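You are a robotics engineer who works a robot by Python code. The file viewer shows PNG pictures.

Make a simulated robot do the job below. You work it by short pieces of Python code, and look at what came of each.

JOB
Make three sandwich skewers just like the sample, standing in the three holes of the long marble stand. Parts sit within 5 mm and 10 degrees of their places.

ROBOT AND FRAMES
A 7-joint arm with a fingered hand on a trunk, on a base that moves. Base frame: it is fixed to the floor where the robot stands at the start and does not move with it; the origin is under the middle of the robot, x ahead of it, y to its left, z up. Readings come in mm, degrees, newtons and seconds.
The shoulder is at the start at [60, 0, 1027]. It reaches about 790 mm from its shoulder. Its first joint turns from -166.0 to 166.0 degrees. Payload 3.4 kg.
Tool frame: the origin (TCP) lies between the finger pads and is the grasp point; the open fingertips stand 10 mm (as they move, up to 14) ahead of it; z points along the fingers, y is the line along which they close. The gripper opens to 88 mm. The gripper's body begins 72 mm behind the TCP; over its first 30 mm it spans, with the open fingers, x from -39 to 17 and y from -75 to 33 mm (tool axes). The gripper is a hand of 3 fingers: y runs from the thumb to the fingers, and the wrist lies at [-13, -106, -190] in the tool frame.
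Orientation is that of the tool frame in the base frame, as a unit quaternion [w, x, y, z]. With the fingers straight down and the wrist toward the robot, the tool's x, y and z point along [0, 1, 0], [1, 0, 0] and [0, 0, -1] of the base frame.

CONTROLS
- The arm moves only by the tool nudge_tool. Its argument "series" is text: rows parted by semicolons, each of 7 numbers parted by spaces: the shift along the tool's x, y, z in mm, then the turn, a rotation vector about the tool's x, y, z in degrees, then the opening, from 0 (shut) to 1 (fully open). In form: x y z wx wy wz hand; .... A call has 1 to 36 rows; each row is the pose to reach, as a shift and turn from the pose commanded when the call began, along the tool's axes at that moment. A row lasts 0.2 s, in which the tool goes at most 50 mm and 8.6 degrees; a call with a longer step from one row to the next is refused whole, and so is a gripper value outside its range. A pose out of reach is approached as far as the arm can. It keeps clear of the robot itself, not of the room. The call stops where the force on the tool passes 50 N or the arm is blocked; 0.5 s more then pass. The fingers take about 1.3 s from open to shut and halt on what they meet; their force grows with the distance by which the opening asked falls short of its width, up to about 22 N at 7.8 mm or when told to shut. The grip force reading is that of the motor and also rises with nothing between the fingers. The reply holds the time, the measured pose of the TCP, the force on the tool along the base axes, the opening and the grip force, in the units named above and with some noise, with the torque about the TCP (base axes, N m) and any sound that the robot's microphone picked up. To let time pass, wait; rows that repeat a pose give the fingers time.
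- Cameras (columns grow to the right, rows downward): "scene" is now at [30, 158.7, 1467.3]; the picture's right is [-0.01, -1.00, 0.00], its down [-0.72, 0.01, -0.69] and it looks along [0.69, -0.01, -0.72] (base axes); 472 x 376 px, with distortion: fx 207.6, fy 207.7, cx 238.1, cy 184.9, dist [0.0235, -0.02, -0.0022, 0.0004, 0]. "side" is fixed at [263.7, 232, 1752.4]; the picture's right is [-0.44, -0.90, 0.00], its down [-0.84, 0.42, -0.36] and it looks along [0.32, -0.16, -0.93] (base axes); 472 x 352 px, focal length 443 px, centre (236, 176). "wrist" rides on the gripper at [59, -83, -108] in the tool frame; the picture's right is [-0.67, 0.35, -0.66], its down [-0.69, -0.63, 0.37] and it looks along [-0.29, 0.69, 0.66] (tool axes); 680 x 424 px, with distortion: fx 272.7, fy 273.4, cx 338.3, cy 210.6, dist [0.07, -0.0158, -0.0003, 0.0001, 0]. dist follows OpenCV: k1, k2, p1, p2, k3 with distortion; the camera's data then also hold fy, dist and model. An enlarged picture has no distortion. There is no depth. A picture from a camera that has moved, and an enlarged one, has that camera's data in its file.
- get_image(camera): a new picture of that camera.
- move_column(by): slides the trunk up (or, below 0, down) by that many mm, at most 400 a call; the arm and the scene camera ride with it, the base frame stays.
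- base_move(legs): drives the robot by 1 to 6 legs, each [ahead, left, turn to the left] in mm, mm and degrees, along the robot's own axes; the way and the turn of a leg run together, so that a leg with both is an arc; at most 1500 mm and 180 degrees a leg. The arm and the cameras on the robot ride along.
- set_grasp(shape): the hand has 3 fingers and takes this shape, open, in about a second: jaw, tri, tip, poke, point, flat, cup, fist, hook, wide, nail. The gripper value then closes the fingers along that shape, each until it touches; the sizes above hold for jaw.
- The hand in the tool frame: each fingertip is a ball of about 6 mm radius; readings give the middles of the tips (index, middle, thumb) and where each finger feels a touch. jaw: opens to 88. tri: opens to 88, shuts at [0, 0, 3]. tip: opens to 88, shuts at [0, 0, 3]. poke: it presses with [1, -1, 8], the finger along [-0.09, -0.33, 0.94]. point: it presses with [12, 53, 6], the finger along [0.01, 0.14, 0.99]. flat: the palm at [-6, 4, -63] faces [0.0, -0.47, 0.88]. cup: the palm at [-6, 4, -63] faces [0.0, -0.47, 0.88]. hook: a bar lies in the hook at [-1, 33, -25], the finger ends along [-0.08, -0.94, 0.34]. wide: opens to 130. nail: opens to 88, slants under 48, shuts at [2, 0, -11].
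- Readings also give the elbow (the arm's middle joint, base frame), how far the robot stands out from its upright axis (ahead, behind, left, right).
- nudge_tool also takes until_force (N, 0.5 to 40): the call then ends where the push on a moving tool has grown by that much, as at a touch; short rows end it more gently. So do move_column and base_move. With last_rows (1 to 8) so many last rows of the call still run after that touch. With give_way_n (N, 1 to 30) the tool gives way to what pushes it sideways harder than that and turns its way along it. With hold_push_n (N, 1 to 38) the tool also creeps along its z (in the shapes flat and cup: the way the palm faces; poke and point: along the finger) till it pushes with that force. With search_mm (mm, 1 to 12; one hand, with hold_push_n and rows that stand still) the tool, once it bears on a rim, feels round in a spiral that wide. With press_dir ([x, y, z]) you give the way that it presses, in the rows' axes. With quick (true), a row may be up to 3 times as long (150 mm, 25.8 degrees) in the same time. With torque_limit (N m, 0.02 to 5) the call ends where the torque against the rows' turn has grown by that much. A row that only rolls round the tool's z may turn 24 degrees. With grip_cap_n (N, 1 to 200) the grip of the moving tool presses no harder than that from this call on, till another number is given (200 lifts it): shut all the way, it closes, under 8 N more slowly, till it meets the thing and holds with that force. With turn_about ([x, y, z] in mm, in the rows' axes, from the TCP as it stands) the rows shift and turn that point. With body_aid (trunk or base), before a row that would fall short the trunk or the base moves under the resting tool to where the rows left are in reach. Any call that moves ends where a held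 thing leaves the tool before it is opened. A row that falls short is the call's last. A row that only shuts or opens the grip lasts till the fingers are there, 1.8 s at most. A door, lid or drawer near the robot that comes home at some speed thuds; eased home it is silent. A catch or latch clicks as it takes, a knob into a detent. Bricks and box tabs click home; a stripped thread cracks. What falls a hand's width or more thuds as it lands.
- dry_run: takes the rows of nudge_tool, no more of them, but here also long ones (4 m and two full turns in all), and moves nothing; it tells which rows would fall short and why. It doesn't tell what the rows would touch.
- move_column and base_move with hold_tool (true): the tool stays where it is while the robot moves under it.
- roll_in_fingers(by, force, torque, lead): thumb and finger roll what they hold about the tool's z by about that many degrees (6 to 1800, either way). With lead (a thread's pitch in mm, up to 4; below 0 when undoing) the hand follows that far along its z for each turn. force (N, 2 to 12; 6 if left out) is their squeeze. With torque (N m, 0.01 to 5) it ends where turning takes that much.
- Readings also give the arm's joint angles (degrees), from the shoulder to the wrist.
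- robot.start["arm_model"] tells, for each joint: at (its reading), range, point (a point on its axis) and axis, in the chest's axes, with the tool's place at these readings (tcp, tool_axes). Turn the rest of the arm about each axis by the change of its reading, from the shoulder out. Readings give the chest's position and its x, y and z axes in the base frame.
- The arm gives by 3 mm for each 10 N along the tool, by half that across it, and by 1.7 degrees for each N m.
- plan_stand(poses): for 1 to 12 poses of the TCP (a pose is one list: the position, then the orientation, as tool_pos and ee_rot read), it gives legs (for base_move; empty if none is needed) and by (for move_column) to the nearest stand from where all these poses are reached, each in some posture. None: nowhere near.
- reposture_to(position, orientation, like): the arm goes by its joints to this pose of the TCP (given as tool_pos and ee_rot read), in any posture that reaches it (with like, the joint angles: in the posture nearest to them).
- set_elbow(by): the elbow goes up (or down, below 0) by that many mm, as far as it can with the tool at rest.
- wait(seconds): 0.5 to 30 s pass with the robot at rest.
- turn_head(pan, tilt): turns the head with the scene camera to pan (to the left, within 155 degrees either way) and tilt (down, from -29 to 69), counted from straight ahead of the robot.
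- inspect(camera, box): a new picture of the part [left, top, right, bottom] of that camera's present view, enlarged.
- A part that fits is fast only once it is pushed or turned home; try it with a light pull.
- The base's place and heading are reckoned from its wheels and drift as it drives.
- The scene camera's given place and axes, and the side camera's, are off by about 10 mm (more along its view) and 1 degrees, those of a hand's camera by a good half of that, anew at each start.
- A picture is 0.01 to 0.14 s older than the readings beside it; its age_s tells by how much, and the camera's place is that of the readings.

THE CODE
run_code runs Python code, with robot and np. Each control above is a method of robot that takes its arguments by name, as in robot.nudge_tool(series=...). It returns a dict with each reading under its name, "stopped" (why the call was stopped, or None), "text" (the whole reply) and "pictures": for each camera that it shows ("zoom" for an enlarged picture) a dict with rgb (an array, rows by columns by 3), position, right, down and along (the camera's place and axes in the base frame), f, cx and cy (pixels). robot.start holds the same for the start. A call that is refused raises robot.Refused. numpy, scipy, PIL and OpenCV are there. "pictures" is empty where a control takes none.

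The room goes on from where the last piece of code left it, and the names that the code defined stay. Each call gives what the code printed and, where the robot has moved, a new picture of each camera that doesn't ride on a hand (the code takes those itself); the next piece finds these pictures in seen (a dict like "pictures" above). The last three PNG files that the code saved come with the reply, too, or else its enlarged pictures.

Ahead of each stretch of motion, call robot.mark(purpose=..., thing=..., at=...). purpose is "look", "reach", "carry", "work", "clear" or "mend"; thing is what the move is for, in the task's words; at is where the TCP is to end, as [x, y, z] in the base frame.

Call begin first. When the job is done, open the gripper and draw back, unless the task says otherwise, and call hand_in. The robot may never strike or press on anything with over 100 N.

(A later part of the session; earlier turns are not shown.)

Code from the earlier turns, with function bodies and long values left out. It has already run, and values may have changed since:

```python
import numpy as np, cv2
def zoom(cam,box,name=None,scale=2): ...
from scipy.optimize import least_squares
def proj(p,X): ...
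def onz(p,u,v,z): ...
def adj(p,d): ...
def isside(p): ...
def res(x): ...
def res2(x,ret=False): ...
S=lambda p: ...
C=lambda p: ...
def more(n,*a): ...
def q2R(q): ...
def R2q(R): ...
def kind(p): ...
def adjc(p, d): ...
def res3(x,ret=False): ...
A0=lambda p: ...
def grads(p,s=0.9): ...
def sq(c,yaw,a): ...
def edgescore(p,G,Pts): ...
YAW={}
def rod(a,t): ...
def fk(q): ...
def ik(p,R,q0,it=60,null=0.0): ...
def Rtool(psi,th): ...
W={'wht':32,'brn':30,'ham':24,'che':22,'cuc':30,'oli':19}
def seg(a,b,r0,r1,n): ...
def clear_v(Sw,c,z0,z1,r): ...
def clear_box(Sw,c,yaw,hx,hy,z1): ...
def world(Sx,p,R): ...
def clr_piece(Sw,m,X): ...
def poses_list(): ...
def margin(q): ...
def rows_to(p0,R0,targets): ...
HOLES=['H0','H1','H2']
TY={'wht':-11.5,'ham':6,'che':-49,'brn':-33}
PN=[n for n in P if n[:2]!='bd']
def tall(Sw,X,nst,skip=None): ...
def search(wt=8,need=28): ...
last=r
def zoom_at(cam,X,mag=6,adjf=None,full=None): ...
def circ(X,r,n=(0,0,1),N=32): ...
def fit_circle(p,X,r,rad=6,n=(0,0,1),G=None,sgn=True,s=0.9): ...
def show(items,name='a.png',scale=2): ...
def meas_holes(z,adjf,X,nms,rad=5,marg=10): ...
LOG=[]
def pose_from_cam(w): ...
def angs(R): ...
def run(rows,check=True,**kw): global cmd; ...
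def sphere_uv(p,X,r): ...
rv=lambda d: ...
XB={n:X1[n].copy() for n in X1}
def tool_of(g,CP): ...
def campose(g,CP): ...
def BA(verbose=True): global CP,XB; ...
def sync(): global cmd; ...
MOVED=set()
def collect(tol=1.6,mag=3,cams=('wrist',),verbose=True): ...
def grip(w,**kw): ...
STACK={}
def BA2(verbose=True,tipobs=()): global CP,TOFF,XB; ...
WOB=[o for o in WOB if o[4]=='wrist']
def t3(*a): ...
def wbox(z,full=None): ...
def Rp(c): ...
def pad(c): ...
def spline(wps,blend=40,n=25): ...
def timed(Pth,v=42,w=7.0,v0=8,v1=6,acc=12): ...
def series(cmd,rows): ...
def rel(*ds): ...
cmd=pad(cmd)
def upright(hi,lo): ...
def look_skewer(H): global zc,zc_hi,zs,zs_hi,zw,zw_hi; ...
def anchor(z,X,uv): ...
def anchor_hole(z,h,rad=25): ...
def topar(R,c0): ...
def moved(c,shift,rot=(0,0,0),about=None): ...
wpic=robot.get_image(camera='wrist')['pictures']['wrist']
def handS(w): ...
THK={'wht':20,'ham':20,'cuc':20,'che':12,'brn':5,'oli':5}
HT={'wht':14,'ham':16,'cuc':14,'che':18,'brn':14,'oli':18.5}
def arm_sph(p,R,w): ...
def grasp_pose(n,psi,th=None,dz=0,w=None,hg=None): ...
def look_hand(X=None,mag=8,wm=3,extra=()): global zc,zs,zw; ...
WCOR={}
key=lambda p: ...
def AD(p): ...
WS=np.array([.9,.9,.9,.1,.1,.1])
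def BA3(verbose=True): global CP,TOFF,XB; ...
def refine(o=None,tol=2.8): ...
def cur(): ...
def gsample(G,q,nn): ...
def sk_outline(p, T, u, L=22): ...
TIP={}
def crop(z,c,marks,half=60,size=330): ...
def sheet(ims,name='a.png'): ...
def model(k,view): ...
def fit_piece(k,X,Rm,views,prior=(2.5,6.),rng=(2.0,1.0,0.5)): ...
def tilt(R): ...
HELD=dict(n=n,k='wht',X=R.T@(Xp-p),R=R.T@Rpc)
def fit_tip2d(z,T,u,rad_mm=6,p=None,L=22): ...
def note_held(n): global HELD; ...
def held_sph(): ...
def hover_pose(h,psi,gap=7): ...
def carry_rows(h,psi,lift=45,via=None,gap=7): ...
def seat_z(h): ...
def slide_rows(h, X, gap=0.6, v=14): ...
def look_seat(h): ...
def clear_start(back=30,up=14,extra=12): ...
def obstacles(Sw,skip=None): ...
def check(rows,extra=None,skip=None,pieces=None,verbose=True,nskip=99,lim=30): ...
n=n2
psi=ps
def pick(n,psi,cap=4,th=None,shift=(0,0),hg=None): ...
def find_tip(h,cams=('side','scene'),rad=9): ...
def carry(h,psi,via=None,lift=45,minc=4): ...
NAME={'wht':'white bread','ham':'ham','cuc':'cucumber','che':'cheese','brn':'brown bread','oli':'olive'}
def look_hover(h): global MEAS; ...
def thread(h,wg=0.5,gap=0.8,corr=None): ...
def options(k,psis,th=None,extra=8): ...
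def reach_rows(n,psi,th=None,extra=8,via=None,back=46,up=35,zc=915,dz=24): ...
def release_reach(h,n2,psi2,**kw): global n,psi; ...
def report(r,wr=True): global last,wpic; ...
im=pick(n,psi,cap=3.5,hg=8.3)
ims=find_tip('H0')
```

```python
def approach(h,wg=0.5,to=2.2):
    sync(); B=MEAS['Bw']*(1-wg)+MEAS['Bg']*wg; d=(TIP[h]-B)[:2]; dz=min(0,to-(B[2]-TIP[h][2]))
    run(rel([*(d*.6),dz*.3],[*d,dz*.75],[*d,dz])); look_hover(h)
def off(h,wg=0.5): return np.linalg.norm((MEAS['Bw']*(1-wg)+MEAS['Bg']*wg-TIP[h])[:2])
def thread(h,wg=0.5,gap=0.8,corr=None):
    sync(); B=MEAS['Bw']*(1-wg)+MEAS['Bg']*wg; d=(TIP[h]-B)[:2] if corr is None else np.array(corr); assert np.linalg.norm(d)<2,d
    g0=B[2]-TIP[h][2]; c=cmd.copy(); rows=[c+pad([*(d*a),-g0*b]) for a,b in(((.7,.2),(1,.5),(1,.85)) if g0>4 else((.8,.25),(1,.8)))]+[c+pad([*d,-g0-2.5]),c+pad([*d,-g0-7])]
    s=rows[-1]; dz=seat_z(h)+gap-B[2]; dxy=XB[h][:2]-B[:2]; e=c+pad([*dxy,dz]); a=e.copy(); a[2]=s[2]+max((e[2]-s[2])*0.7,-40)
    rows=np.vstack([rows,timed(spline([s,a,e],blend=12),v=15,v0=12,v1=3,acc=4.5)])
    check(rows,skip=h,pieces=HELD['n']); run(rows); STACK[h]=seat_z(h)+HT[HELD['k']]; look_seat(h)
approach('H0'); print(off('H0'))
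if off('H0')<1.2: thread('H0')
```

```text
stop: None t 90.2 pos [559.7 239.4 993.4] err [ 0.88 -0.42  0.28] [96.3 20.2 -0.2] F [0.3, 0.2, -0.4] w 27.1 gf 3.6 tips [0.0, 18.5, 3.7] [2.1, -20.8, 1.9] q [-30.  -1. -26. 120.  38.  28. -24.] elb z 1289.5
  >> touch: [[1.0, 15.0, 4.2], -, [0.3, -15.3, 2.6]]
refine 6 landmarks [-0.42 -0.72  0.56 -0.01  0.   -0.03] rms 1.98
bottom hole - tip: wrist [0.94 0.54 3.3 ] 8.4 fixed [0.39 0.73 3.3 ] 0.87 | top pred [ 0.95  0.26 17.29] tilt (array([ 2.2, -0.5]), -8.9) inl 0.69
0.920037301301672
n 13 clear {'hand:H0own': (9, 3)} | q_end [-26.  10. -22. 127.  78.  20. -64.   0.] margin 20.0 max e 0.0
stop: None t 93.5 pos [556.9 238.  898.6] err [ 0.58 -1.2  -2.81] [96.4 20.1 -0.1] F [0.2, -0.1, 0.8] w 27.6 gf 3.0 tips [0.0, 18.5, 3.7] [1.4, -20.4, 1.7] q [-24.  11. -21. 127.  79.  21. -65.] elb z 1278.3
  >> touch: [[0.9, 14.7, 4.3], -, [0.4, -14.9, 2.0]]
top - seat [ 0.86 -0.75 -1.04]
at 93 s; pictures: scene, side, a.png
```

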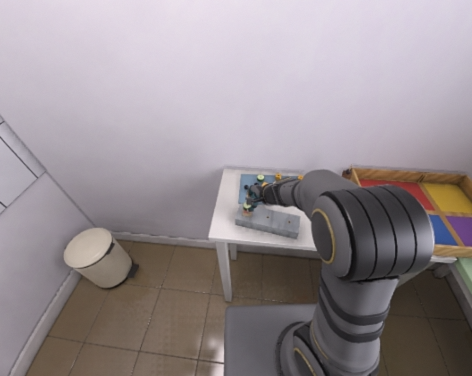

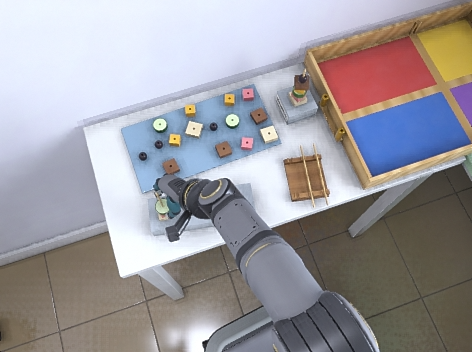

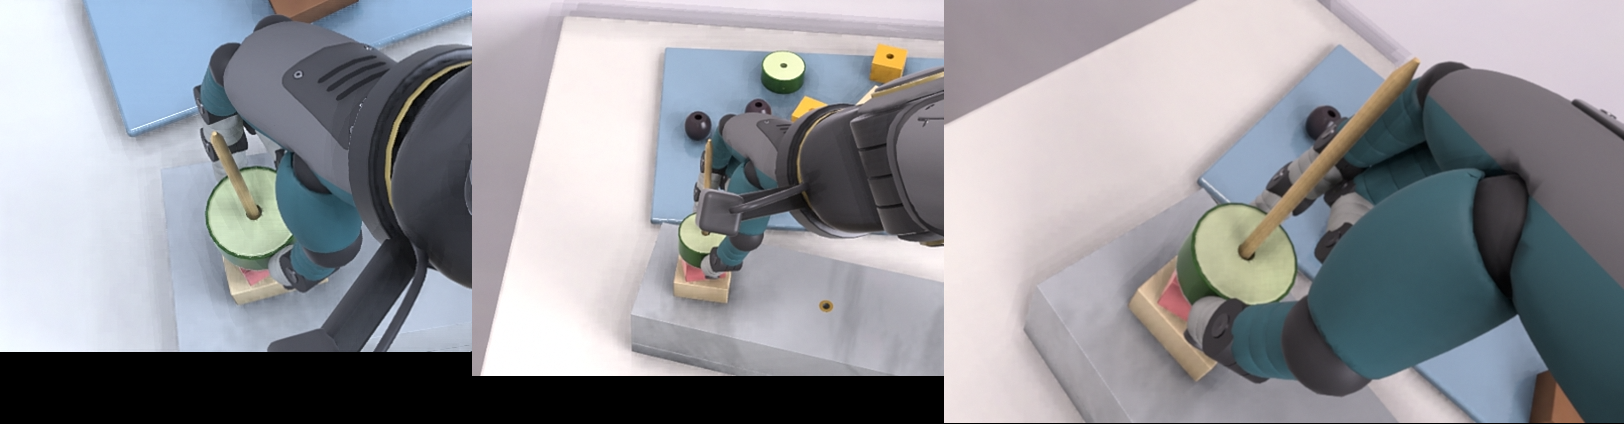

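```python
def refine(o=None,tol=2.8):
    global WOB
    k=key(wpic); WCOR.pop(k,None); WOB=[a for a in WOB if key(a[1])!=k]
    o=collect(tol=tol,verbose=False); WOB=[a for a in WOB if key(a[1])!=k]
    while o:
        def f(d):
            WCOR[k]=d; return np.r_[np.concatenate([(proj(AD(z),XB[n])[0]-uv)/(1.0 if n[:3]=='oli' else 0.6) for n,z,uv,_,_ in o]),d/WS]
        s=least_squares(f,np.zeros(6),loss='cauchy' if len(o)>3 else 'soft_l1'); r=f(s.x); e=np.linalg.norm(r[:-6].reshape(-1,2),axis=1)
        if e.max()>2.2 and len(o)>2: o.pop(int(e.argmax()))
        else: break
    if not o: print('no landmarks'); return
    WOB+=o; print('refine',len(o),'landmarks',s.x,'rms',np.sqrt((r[:-6]**2).mean()).round(2))
THK.update(che=18,brn=14,oli=12)
for n_,ps in[('che0',59),('che1',70),('che2',62),('brn0',1),('brn1',86),('brn1',-4),('brn2',92),('brn2',2),('ham2',-20),('ham1',57),('wht1',48),('wht2',83)]:
    e=grasp_pose(n_,ps,w=W[n_[:3]]+8); Sw,q,er=arm_sph(e[:3],Rp(e),e[5]); cp_=sorted((clr_piece(Sw,m,XB),m) for m in PN if m!=n_ and m not in MOVED)
    print(n_,'psi %4.0f: pc %3.0f %s %3.0f %s | bare H0 %3.0f H1 %3.0f H2 %3.0f | full %3.0f %3.0f | sa %3.0f'%(ps,*cp_[0],*cp_[1],*[clear_v(Sw,XB[h],0,981,3) for h in HOLES],*[min(clear_v(Sw,XB[h],0,981,3),clear_v(Sw,XB[h],0,937,22)) for h in HOLES[:2]],obstacles(Sw)['sample']),np.round(q))
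release_reach('H0','che2',YAW['che2']+90,zc=930)
```

```text
che0 psi   59: pc  15 brn0  15 wht1 | bare H0  54 H1  16 H2  46 | full  54  16 | sa 212 [-18.  41. -19.  95.  16.   7.  30.]
che1 psi   70: pc   2 wht1  32 oli2 | bare H0 139 H1  84 H2  53 | full 124  84 | sa 143 [ 7. 51. -1. 74. 24. 17. -2.]
che2 psi   62: pc  11 cuc2  19 ham2 | bare H0 195 H1 134 H2  78 | full 178 134 | sa  61 [16. 51. -1. 74. 28. 17. -6.]
brn0 psi    1: pc  33 che0  40 oli0 | bare H0  15 H1  69 H2 122 | full   3  50 | sa 235 [-43.  51. -32.  82. -18.  55. 125.]
brn1 psi   86: pc  12 oli2  30 cuc2 | bare H0 111 H1  42 H2  19 | full  95  32 | sa 121 [ 34.  34.  21. 106.  47.  12. -55.]
brn1 psi   -4: pc   5 ham1  39 cuc2 | bare H0  35 H1  19 H2  56 | full  35  19 | sa 111 [-36.  47. -39.  92. -16.  44. 118.]
brn2 psi   92: pc   4 wht2  10 ham2 | bare H0 233 H1 168 H2 113 | full 216 151 | sa  10 [ 35.  49.  10.  77.  40.  34. -57.]
brn2 psi    2: pc  17 cuc2  26 wht2 | bare H0 120 H1  65 H2  42 | full 120  65 | sa  10 [-20.  55. -43.  82.  -4.  35.  93.]
ham2 psi  -20: pc   2 che2  26 brn2 | bare H0  93 H1  34 H2  21 | full  93  34 | sa  20 [ -9.  76. -44.  39.   1.  65. 115.]
ham1 psi   57: pc  19 wht2  21 brn2 | bare H0 139 H1  73 H2  33 | full 124  60 | sa  61 [ 42.  32.  26. 113.  45.  -4. -30.]
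wht1 psi   48: pc   5 che1  15 oli2 | bare H0  82 H1  31 H2  33 | full  82  31 | sa 159 [-19.  43. -26.  94.  17.   7.  38.]
wht2 psi   83: pc   1 brn2  40 ham1 | bare H0 230 H1 158 H2  90 | full 213 142 | sa  20 [ 43.  40.  13.  95.  54.  29. -66.]
n 13 clear {'hand:wall': (7, 12), 'hand:H0own': (17, 0), 'hand:pieces': (22, 12)} | q_end [ -5.  53. -34.  74.  67.  29. -26.   0.] margin 20.0 max e 0.0
stop: None t 94.7 pos [556.1 237.7 898.5] err [-0.8  -1.12 -1.08] [96.3 20.2 -0.2] F [0.3, -0.2, -0.1] w 39.6 gf 0.1 tips [0.1, 26.1, 4.3] [0.0, -28.3, 1.8] q [-24.  11. -21. 127.  79.  21. -65.] elb z 1276.7
stop: None t 97.7 pos [748.8  -3.9 862.7] err [-0.45 -1.18 -0.2 ] [61.7 17.9 -0.1] F [0.3, -0.1, 0.4] w 31.1 gf 0.1 tips [0.5, 21.5, 3.1] [-0.4, -21.7, 2.8] q [ -5.  53. -34.  74.  67.  30. -25.] elb z 1159.0
refine 2 landmarks [ 0.48 -0.64  1.56 -0.01 -0.    0.03] rms 0.2
at 98 s; pictures: scene, side, a.png
```

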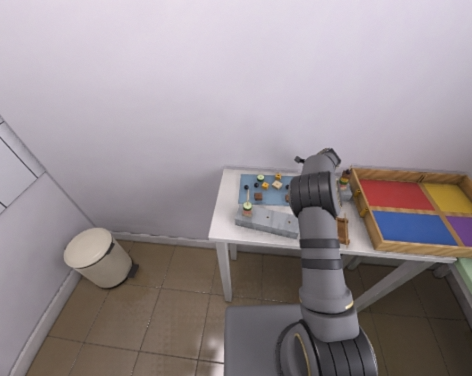

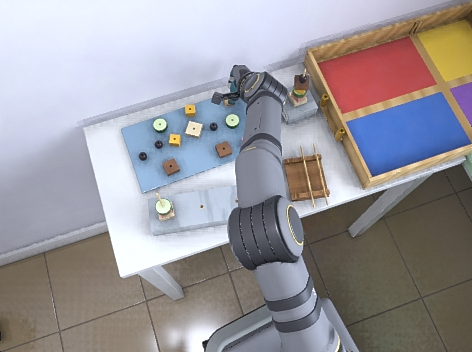

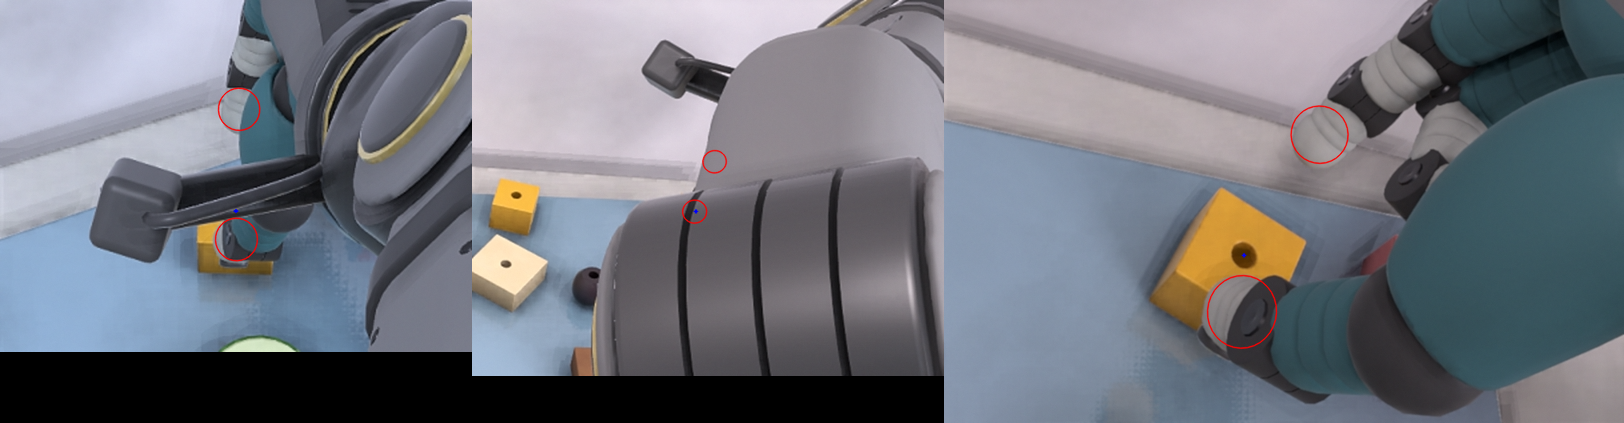

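```python
z1=zoom('scene',[110,190,260,290],None); z2=zoom('side',[0,200,130,290],None); z3=zoom('side',[70,70,230,140],None)
def wl(x0,z): return np.array([[x0+0.1352*(y-330),y,z] for y in np.linspace(-200,900,30)])
def pl(z,X): return proj(AD(z),X)
def seg2(uv): return [np.array([uv[i],uv[i+1]]) for i in range(len(uv)-1)]
show([(z,seg2(pl(z,wl(845,0)))+[(s_,(0,200,0)) for s_ in seg2(pl(z,wl(845,821)))]) for z in(z1,z2)],'a.png'); show([(z3,seg2(pl(z3,wl(845,821))))],'b.png')
```

```text
at 98 s; pictures: a.png, b.png
```

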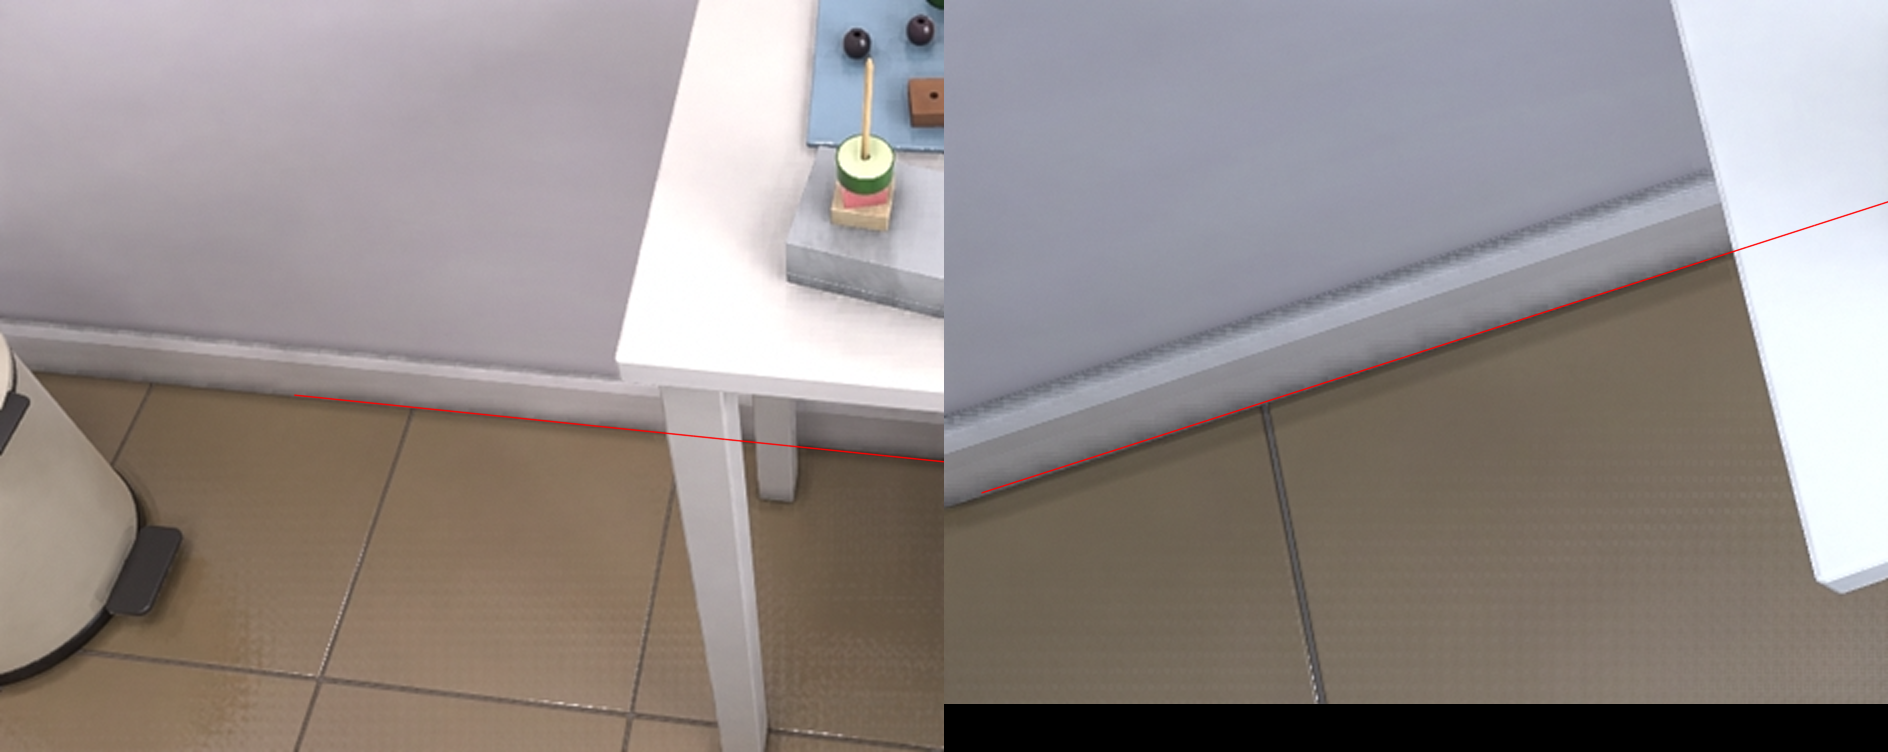

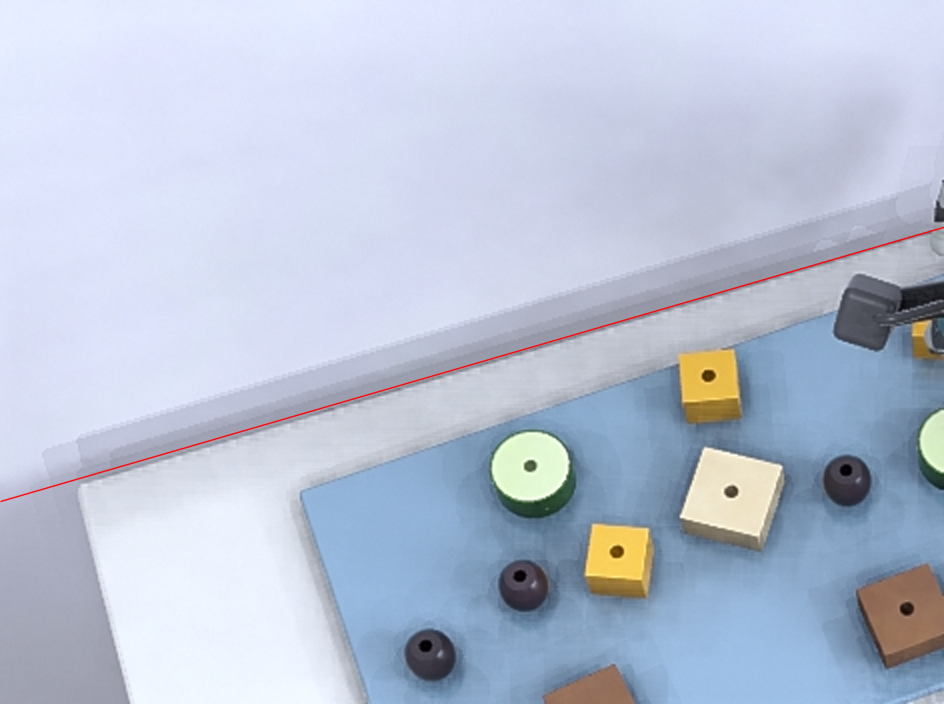

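```python
_obst=obstacles
def obstacles(Sw,skip=None):
    c=_obst(Sw,skip); c['wall']+=10; return c
def place_psi(ref):
    # hand turn that gives the held piece the sample's turn, nearest to ref
    y=tilt(Rp(cmd)@HELD['R'])[1]; d=(TY[HELD['k']]-y); ps=cmd[3]+d; return ps+90*round((ref-ps)/90)
im=pick(n,psi); ims=find_tip('H0'); sheet([im]+ims,'b.png')
assert last['width']>10
carry('H0',place_psi(41))
```

```text
descend [ -1.01   1.22 -24.66   0.     0.  ]
stop: None t 100.5 pos [748.4  -1.6 840. ] err [-0.85  1.12  1.1 ] [61.7 17.9 -0.1] F [0.1, -0.5, 0.7] w 17.2 gf 3.8 tips [-0.2, 16.0, 3.7] [0.0, -15.2, 1.5] q [ -4.  56. -33.  74.  71.  28. -29.] elb z 1151.7
  >> touch: [[0.2, 12.5, 4.0], -, [0.4, -9.5, 3.1]]
refine 1 landmarks [ 0.03 -0.63 -0.1  -0.    0.   -0.  ] rms 0.04
held [ 1.88  0.54 -4.3 ] moved by [ 0.74 -0.98] score 6.5
tip H0 [  1.91  -1.   120.3 ] agree True {'side': ([1.88, -1.01], 4.2), 'scene': ([1.97, -0.99], 5.0)}
n 14 clear {'hand:wall': (20, 0), 'hand:H0': (25, 10), 'hand:pieces': (15, 0), 'held:H0': (27, 10), 'held:pieces': (21, 0), 'hand:H0own': (14, 13), 'held:H0own': (5, 13)} | q_end [-105.   51. -103.  117.   37.   43.   48.    0.] margin 30.0 max e 0.0
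stop: None t 103.8 pos [ 554.8  242.9 1001.4] err [-1.54  2.47  0.54] [40.6 18.1  0.3] F [0.9, -0.4, -0.8] w 17.7 gf 4.5 tips [0.7, 14.8, 3.1] [-0.6, -15.2, 2.9] q [-105.   51. -103.  118.   37.   43.   48.] elb z 1199.8
  >> touch: [[-0.1, 11.0, 3.1], -, [-0.2, -11.3, 2.5]]
refine 12 landmarks [-0.23 -0.73 -0.07 -0.03 -0.01  0.05] rms 0.26
bottom hole - tip: wrist [-1.21  1.82  7.22] 8.1 fixed [-0.73  2.02  7.22] 0.97 | top pred [-0.75  1.11 25.22] tilt (array([-0. ,  0.6]), -49.0) inl 0.86
at 104 s; pictures: scene, side, b.png, a.png
```

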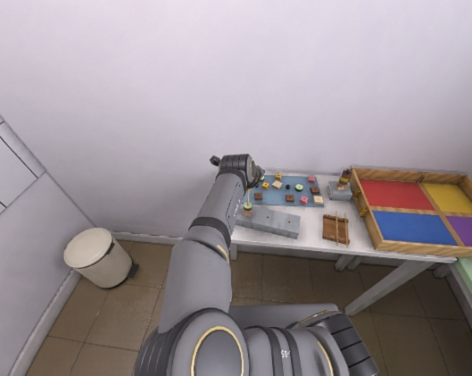

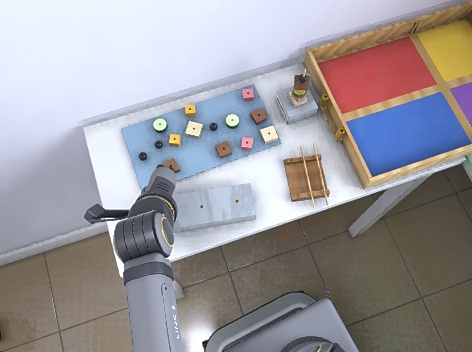

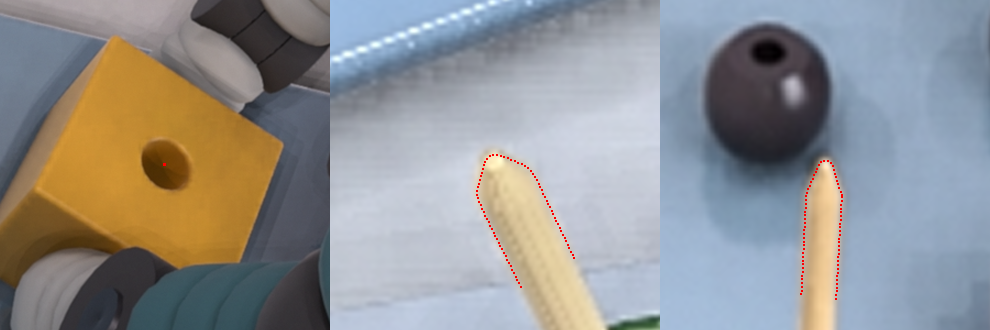

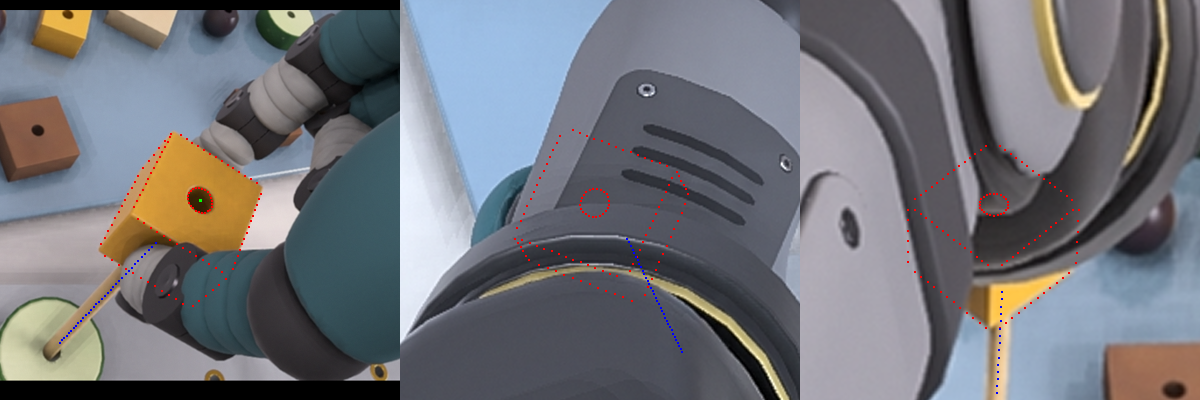

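```python
def finish(h,wg=0.5,lim=1.1):
    if off(h,wg)>lim:
        approach(h,wg); print('off',off(h,wg))
        if off(h,wg)>1.4: return False
    import shutil; shutil.copy('a.png','b.png'); thread(h,wg); return True
finish('H0',0)
```

```text
stop: None t 104.7 pos [557.2 240.2 995.3] err [ 0.37  0.48 -0.75] [40.5 18.1  0.2] F [0.1, -0.3, -0.8] w 17.7 gf 4.0 tips [0.7, 14.8, 3.1] [-0.6, -15.2, 2.9] q [-105.   51. -102.  118.   38.   42.   47.] elb z 1197.9
  >> touch: [[0.0, 10.2, 3.2], -, [0.4, -10.2, 2.6]]
refine 12 landmarks [-0.46 -1.26  0.04 -0.03  0.02  0.08] rms 0.21
bottom hole - tip: wrist [-0.02 -0.18  1.44] 8.0 fixed [ 0.34 -0.57  1.44] 0.95 | top pred [ 0.48 -0.91 19.43] tilt (array([0.1, 0.6]), -49.0) inl 0.87
off 0.17665414252915332
n 12 clear {'hand:H0own': (6, 3)} | q_end [-101.   52.  -90.  124.   44.   30.   48.    0.] margin 23.0 max e 0.0
stop: None t 107.6 pos [555.  240.8 918.3] err [ 0.06  0.1  -0.05] [40.5 18.1  0.2] F [0.1, -0.2, -0.8] w 17.7 gf 3.6 tips [0.7, 14.8, 3.1] [-0.6, -15.2, 2.9] q [-101.   52.  -90.  124.   45.   30.   47.] elb z 1186.3
  >> touch: [[-0.8, 10.5, 2.7], -, [-0.5, -11.2, 3.6]]
top - seat [ 1.16 -0.27  1.02]
at 108 s; pictures: scene, side, b.png, a.png
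```

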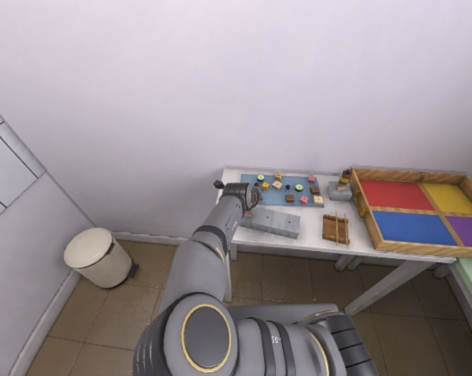

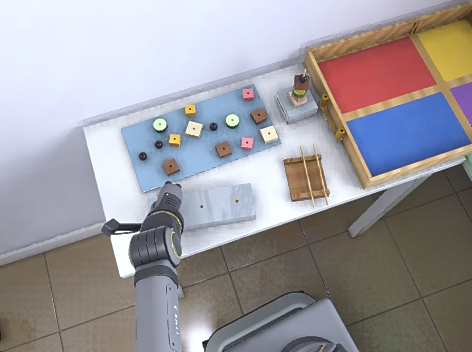

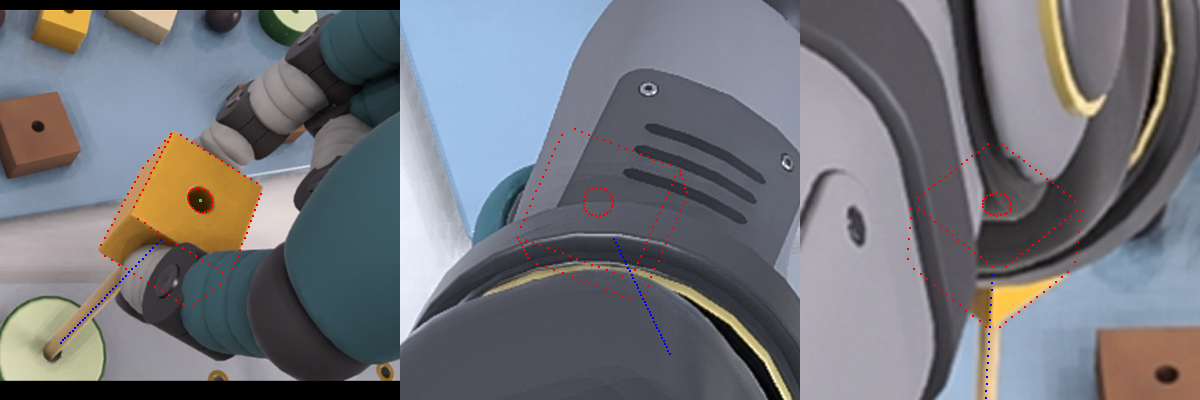

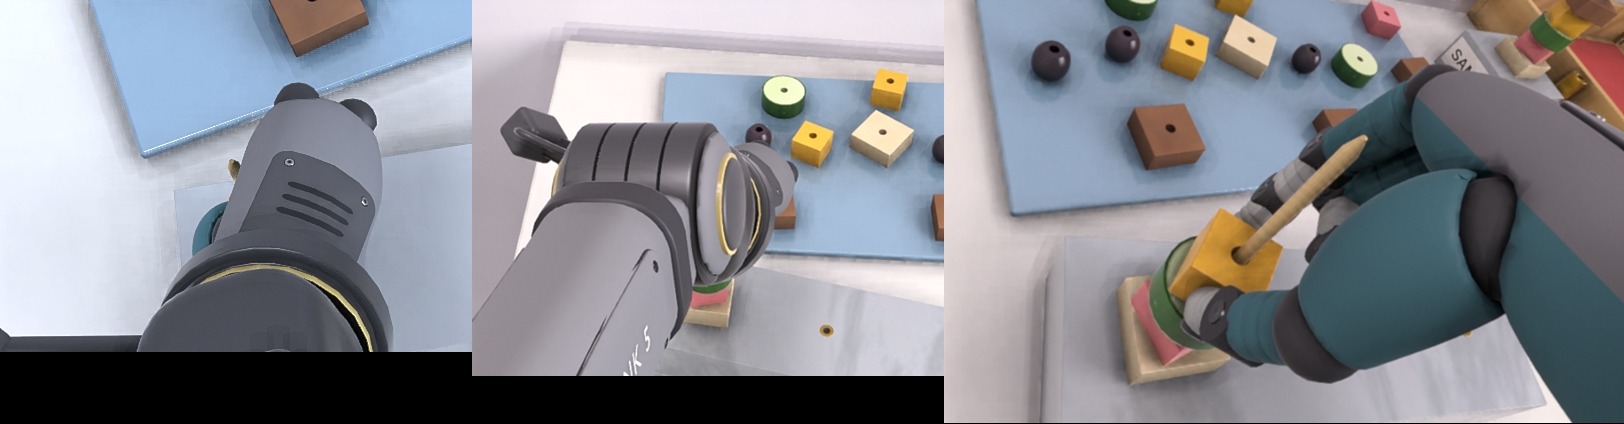

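```python
for ps,th in[(1,10),(1,12),(91,25),(91,30),(181,10)]:
    e=grasp_pose('brn0',ps,th=th,w=38); Sw,q,er=arm_sph(e[:3],Rp(e),38); cp_=sorted((round(clr_piece(Sw,m,XB)),m) for m in PN if m!='brn0' and m not in MOVED)
    print(ps,th,cp_[:2],round(clear_v(Sw,XB['H0'],0,981,3)),round(clear_v(Sw,XB['H0'],0,922,16)),np.round(q),round(er))
THK['brn']=10
sync(); ps=YAW['brn0']; e=grasp_pose('brn0',ps,dz=24,w=38)
via=[[585,180,975,25,14,36],[e[0]+4,e[1],955,ps+2,10,38]]
c,a,rows=reach_rows('brn0',ps,via=via,back=36,up=45); w0=cmd[5]; cmd[5]=c[5]; check(rows,pieces='brn0',skip='H0',nskip=3); cmd[5]=w0; print(rows.round(0))
```

```text
1 10 [(32, 'che0'), (40, 'oli0')] 24 26 [-39.  52. -28.  77. -19.  60. 122.] 0
1 12 [(33, 'che0'), (40, 'oli0')] 19 22 [-41.  51. -30.  79. -18.  57. 124.] 0
91 25 [(14, 'oli1'), (17, 'che0')] 22 35 [ 29.  39.  29. 104.  58.  11. -58.] 0
91 30 [(14, 'oli1'), (16, 'che0')] 33 42 [ 31.  41.  30. 103.  66.  15. -66.] 0
181 10 [(30, 'che0'), (34, 'oli0')] 87 74 [ 12.  69.  21.  42.  17.  82. -94.] 0
n 12 clear {'hand:H0own': (12, 0), 'hand:H0': (12, 3)} | q_end [-61.  79. -81.  77.  41.  69.  88.   0.] margin 20.0 max e 0.0
[[551. 237. 926.  41.  18.  34.   0.]
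 [541. 229. 942.  41.  18.  34.   0.]
 [539. 211. 965.  38.  17.  34.   0.]
 [564. 195. 970.  31.  16.  35.   0.]
 [589. 186. 971.  24.  14.  36.   0.]
 [612. 184. 967.  17.  13.  37.   0.]
 [636. 186. 960.  10.  11.  37.   0.]
 [655. 189. 936.   3.  10.  38.   0.]
 [656. 189. 906.   2.  10.  38.   0.]
 [655. 189. 883.   1.  10.  38.   0.]
 [654. 189. 869.   1.  10.  38.   0.]
 [654. 189. 862.   1.  10.  38.   0.]]
at 108 s; pictures: none, as the robot has not moved
```

```python
ps=YAW['brn0']+90; e=grasp_pose('brn0',ps,th=28,dz=24,w=38)
release_reach('H0','brn0',ps,th=28,back=36,up=45,via=[[590,178,972,66,23,36],[e[0],e[1],950,ps-3,28,38]])
```

```text
n 13 clear {'hand:H0own': (13, 0), 'hand:pieces': (24, 12), 'hand:H0': (19, 3)} | q_end [-22.  38. -33. 104.  95.  41. -68.   0.] margin 18.0 max e 0.0
stop: None t 109.3 pos [554.5 240.9 918. ] err [-1.11 -0.26 -0.58] [40.5 18.1  0.2] F [0.1, -0.4, 0.1] w 31.8 gf 0.1 tips [0.3, 23.6, 3.9] [0.2, -23.6, 2.7] q [-101.   52.  -90.  124.   45.   30.   47.] elb z 1186.3
stop: None t 112.4 pos [655.3 188.5 860.8] err [-0.37  0.07 -0.7 ] [90.6 28.2  0.2] F [-0.2, -0.4, 0.1] w 35.3 gf 0.0 tips [0.8, 24.7, 3.8] [-0.4, -25.9, 3.0] q [-22.  38. -34. 104.  95.  41. -68.] elb z 1214.5
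refine 2 landmarks [-0.1  -1.04 -0.31 -0.01  0.   -0.  ] rms 0.2
at 112 s; pictures: scene, side, a.png
```

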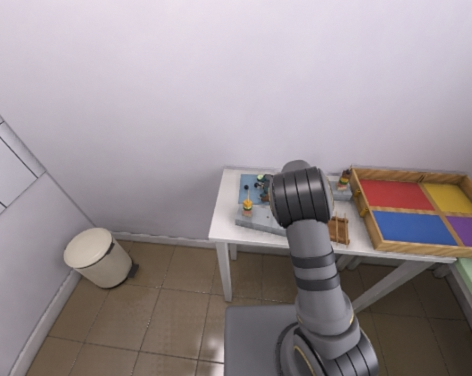

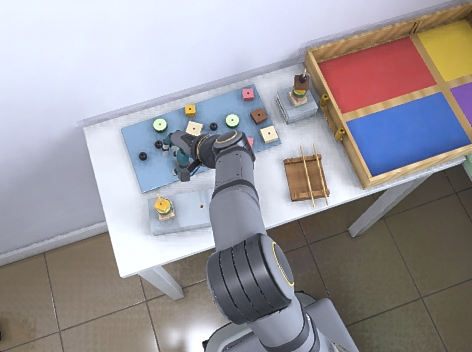

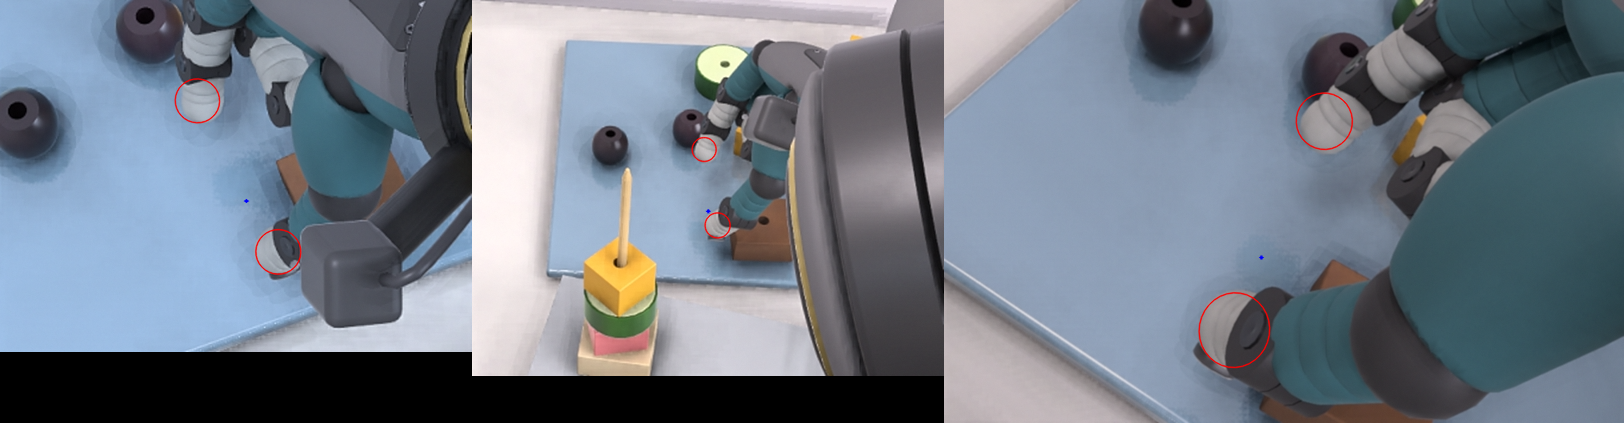

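```python
print(last['text'])
print([ (o[0],o[3].round(1).tolist()) for o in WOB[-26:]])
z1=zoom_at('side',XB['brn0'],4,AD); z2=zoom_at('scene',XB['brn0'],5,AD)
show([(z,[proj(AD(z),XB[m]) for m in PN if m not in MOVED]) for z in(z1,z2)],'a.png')
show([(wpic,[proj(AD(wpic),XB[m]) for m in PN if m not in MOVED and (XB[m]-wpic['position'])@wpic['along']>60])],'b.png')
```

```text
time_s: 112.4
tool_pos: [655.3, 188.5, 860.8]
ee_rot: [-0.172, 0.682, 0.69, 0.172]
wrist_force: [-0.2, -0.4, 0.1]
moment: [0.03, -0.01, -0.01]
width: 35.3
gripper_force: 0.0
shape: tip
fingertips: [[0.8, 24.7, 3.8], [-6.8, -3.3, -39.9], [-0.4, -25.9, 3.0]]
joint angles: [-22.1, 38.1, -33.7, 103.9, 95.3, 41.0, -68.2]
elbow: [319.7, 179.7, 1214.5]
joints allow a turn about the tool's z of: [130.0, -110.0]
trunk travel left (down, up): [-500.0, 90.0]
robot x, y, heading: [82.1, 125.8, 0.3]
stands out: [614.0, 263.0, 279.0, 278.0]
chest position: [85.2, 127.4, 1025.9]
chest axes: [[1.0, -0.0003, 0.0], [0.0003, 1.0, -0.0006], [0.0, 0.0006, 1.0]]
head pan, tilt: [-0.8, 46.0]
[('H1', [-0.7, 0.1]), ('H2', [-0.6, 0.3]), ('cuc1', [-0.7, -0.0]), ('cuc2', [-0.5, 0.1]), ('che0', [-0.7, 0.0]), ('che1', [-0.6, 0.1]), ('ham2', [-0.5, 0.2]), ('oli0', [-0.8, -0.3]), ('oli1', [-0.7, -0.0]), ('oli2', [-0.6, 0.0]), ('brn0', [-0.8, -0.2]), ('wht1', [-0.6, -0.0]), ('H1', [-1.3, 0.0]), ('H2', [-1.2, 0.3]), ('cuc1', [-1.1, -0.3]), ('cuc2', [-1.0, -0.0]), ('che0', [-1.2, -0.2]), ('che1', [-1.0, -0.2]), ('ham2', [-0.9, -0.0]), ('oli0', [-1.3, -0.4]), ('oli1', [-1.1, -0.2]), ('oli2', [-1.1, -0.1]), ('brn0', [-1.3, -0.3]), ('wht1', [-1.0, -0.1]), ('oli0', [-0.8, -0.8]), ('oli1', [-0.8, -0.7])]
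at 112 s; pictures: a.png, b.png
```

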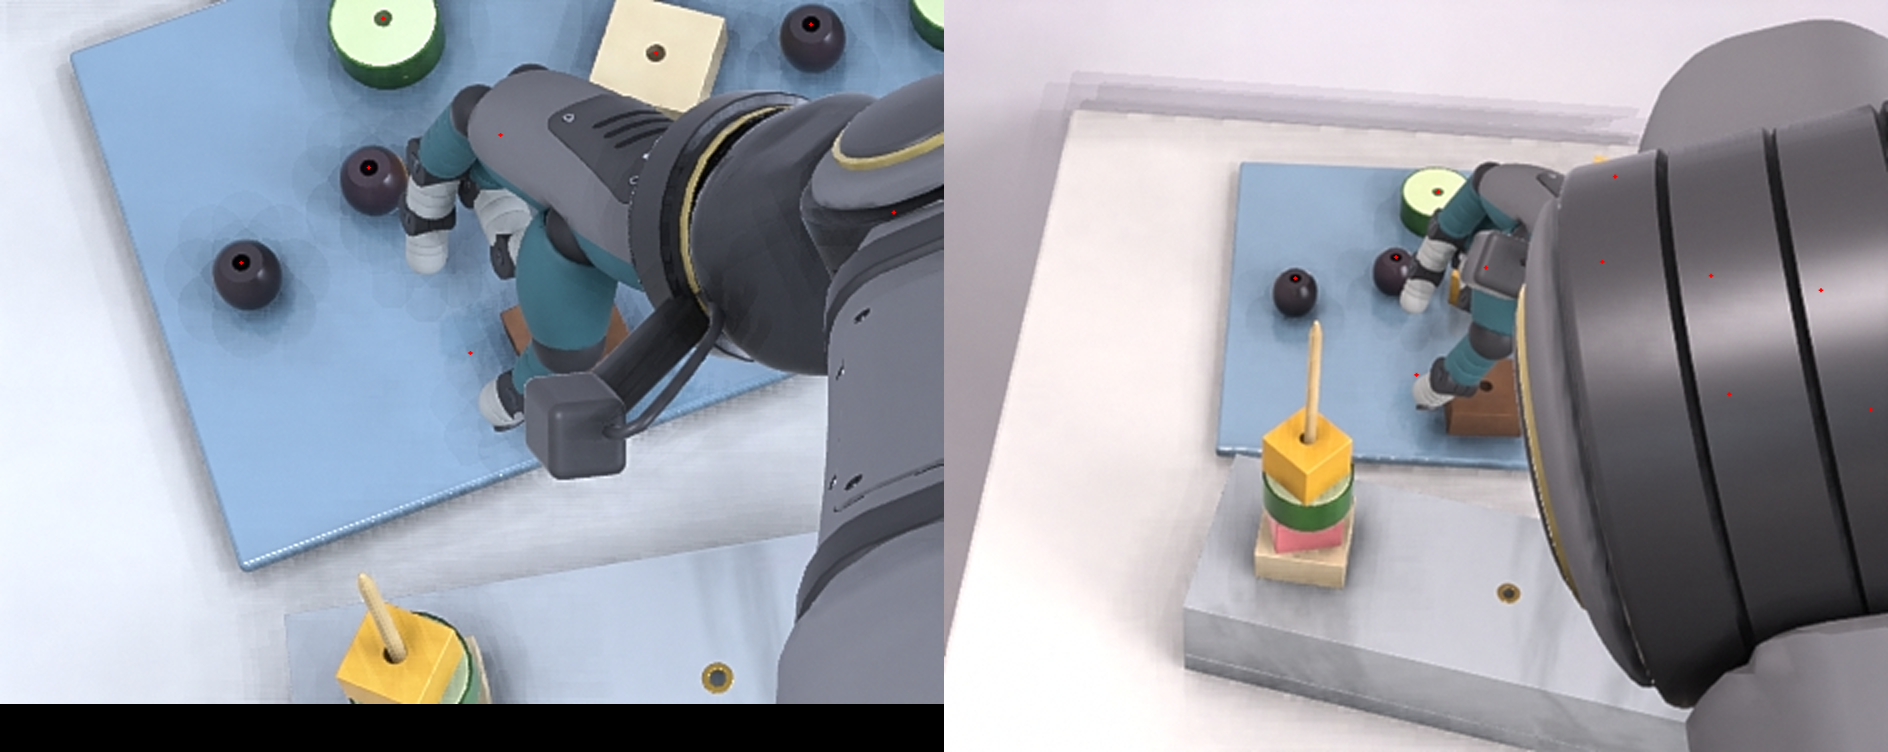

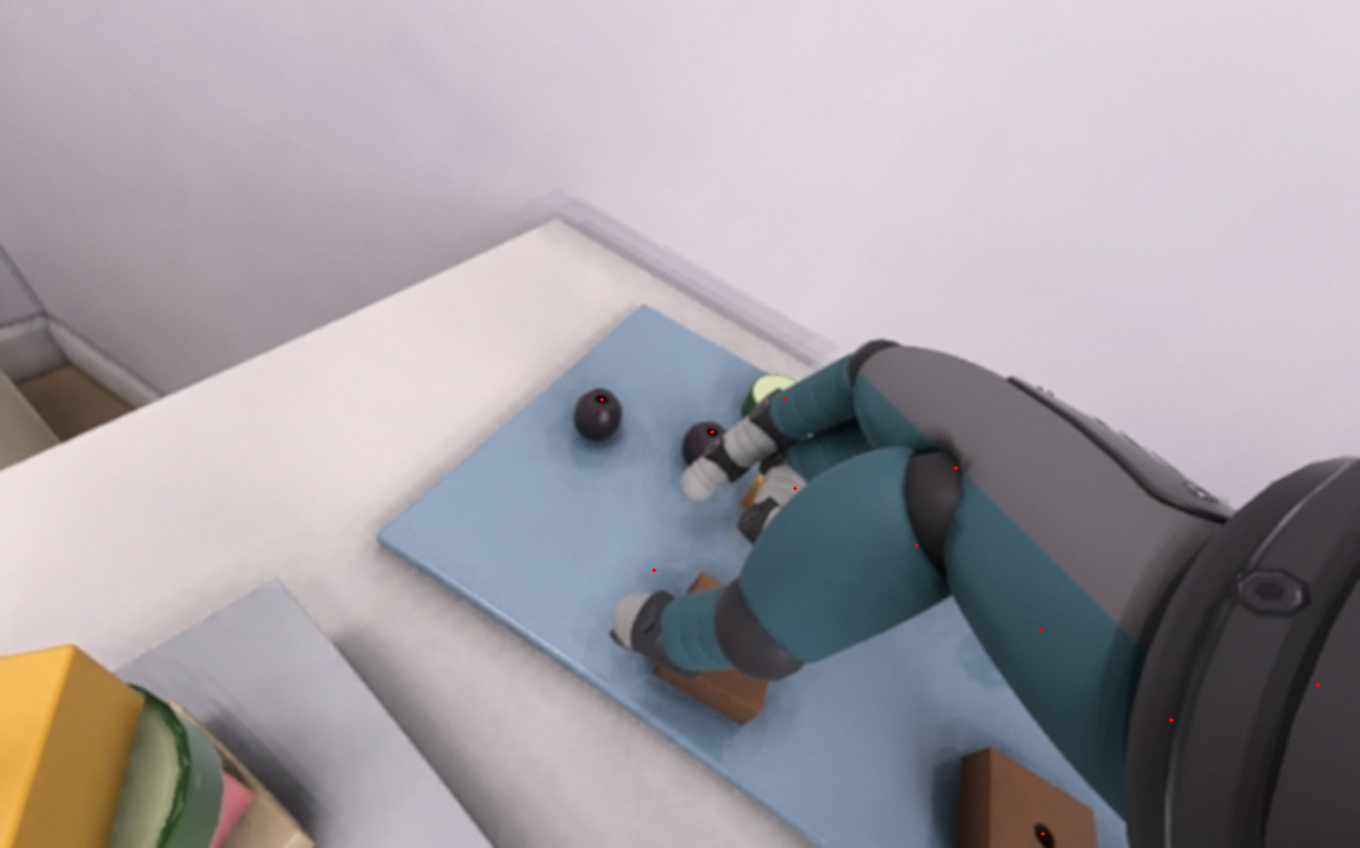

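```python
z2=zoom_at('scene',XB['brn0']+[-5,-28,0],7,AD); z1=zoom_at('side',XB['brn0']+[-5,-28,0],6,AD); z3=zoom_at('wrist',XB['brn0']+[-5,-28,0],3.5,AD,wpic)
c_,sc=fit_circle(AD(z2),XB['brn0']+[-5,-28,0],2.6,16); Xn=onz(AD(z2),*c_,XB['brn0'][2]); print(Xn-XB['brn0'],sc)
Xf,Rf,outs,inl=fit_piece('brn',Xn,rv([0,0,YAW['brn0']]),[(z,AD(z)) for z in(z1,z2,z3)],prior=(1,4)); print(Xf-XB['brn0'],tilt(Rf),inl)
sheet([crop(z,proj(AD(z),Xf)[0],[o_],36*z['f']/((Xf-z['position'])@z['along']),450) for z,o_ in zip((z1,z2,z3),outs)])
# replay of the last path
c0=LOG[-2][0]; q=np.array(LOG[-2][1]['joint angles'],float); ch=np.array(last['chest position']); cs=cmd.copy(); cmd=c0.copy()
_,_,rr=reach_rows('brn0',ps,th=28,back=36,up=45,via=[[590,178,972,66,23,36],[e[0],e[1],950,ps-3,28,38]]); cmd=cs; prev=c0
for r_ in rr:
    q0=q.copy()
    for t in(.25,.5,.75,1): x=prev+(r_-prev)*t; q,_=ik(x[:3]-ch,Rp(x),q,it=12)
    dev=np.linalg.norm(fk((q+q0)/2)[0]+ch-(prev[:3]+r_[:3])/2); print(r_[:5].round(0),q.round(0),'step',np.abs(q-q0).max().round(0),'mid dev',dev.round(1)); prev=r_
```

```text
[ -6.72 -27.17   0.  ] 7.709645155917723
[ -8.2  -26.76   1.58] (array([ 1.1, -0.9]), -0.8) 0.9135802469135802
[551. 237. 926.  41.  18.] [-103.   52.  -92.  125.   44.   31.   47.] step 3.0 mid dev 1.2
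[541. 229. 942.  41.  18.] [-107.   51.  -97.  127.   42.   33.   45.] step 5.0 mid dev 0.3
[538. 213. 963.  44.  19.] [-110.   46. -104.  129.   41.   31.   38.] step 7.0 mid dev 1.3
[555. 201. 967.  51.  20.] [-108.   34. -104.  129.   40.   24.   27.] step 12.0 mid dev 0.6
[572. 191. 969.  59.  22.] [-103.   21. -101.  127.   37.   18.   16.] step 13.0 mid dev 1.0
[591. 184. 968.  66.  23.] [-87.   9. -86. 124.  33.  15.   7.] step 17.0 mid dev 6.2
[611. 182. 964.  73.  25.] [-52.  11. -55. 119.  55.  20. -21.] step 35.0 mid dev 1.9
[632. 185. 957.  80.  26.] [-39.  18. -47. 112.  71.  30. -39.] step 18.0 mid dev 1.0
[652. 188. 937.  87.  28.] [-31.  27. -42. 105.  80.  39. -50.] step 11.0 mid dev 0.6
[656. 188. 906.  89.  28.] [-27.  32. -39. 104.  87.  41. -58.] step 8.0 mid dev 0.3
[656. 188. 883.  90.  28.] [-25.  35. -37. 104.  91.  41. -63.] step 5.0 mid dev 0.1
[656. 188. 868.  91.  28.] [-24.  37. -36. 104.  94.  41. -66.] step 3.0 mid dev 0.0
[656. 188. 862.  91.  28.] [-24.  38. -35. 104.  95.  41. -68.] step 1.0 mid dev 0.0
at 112 s; pictures: a.png
```

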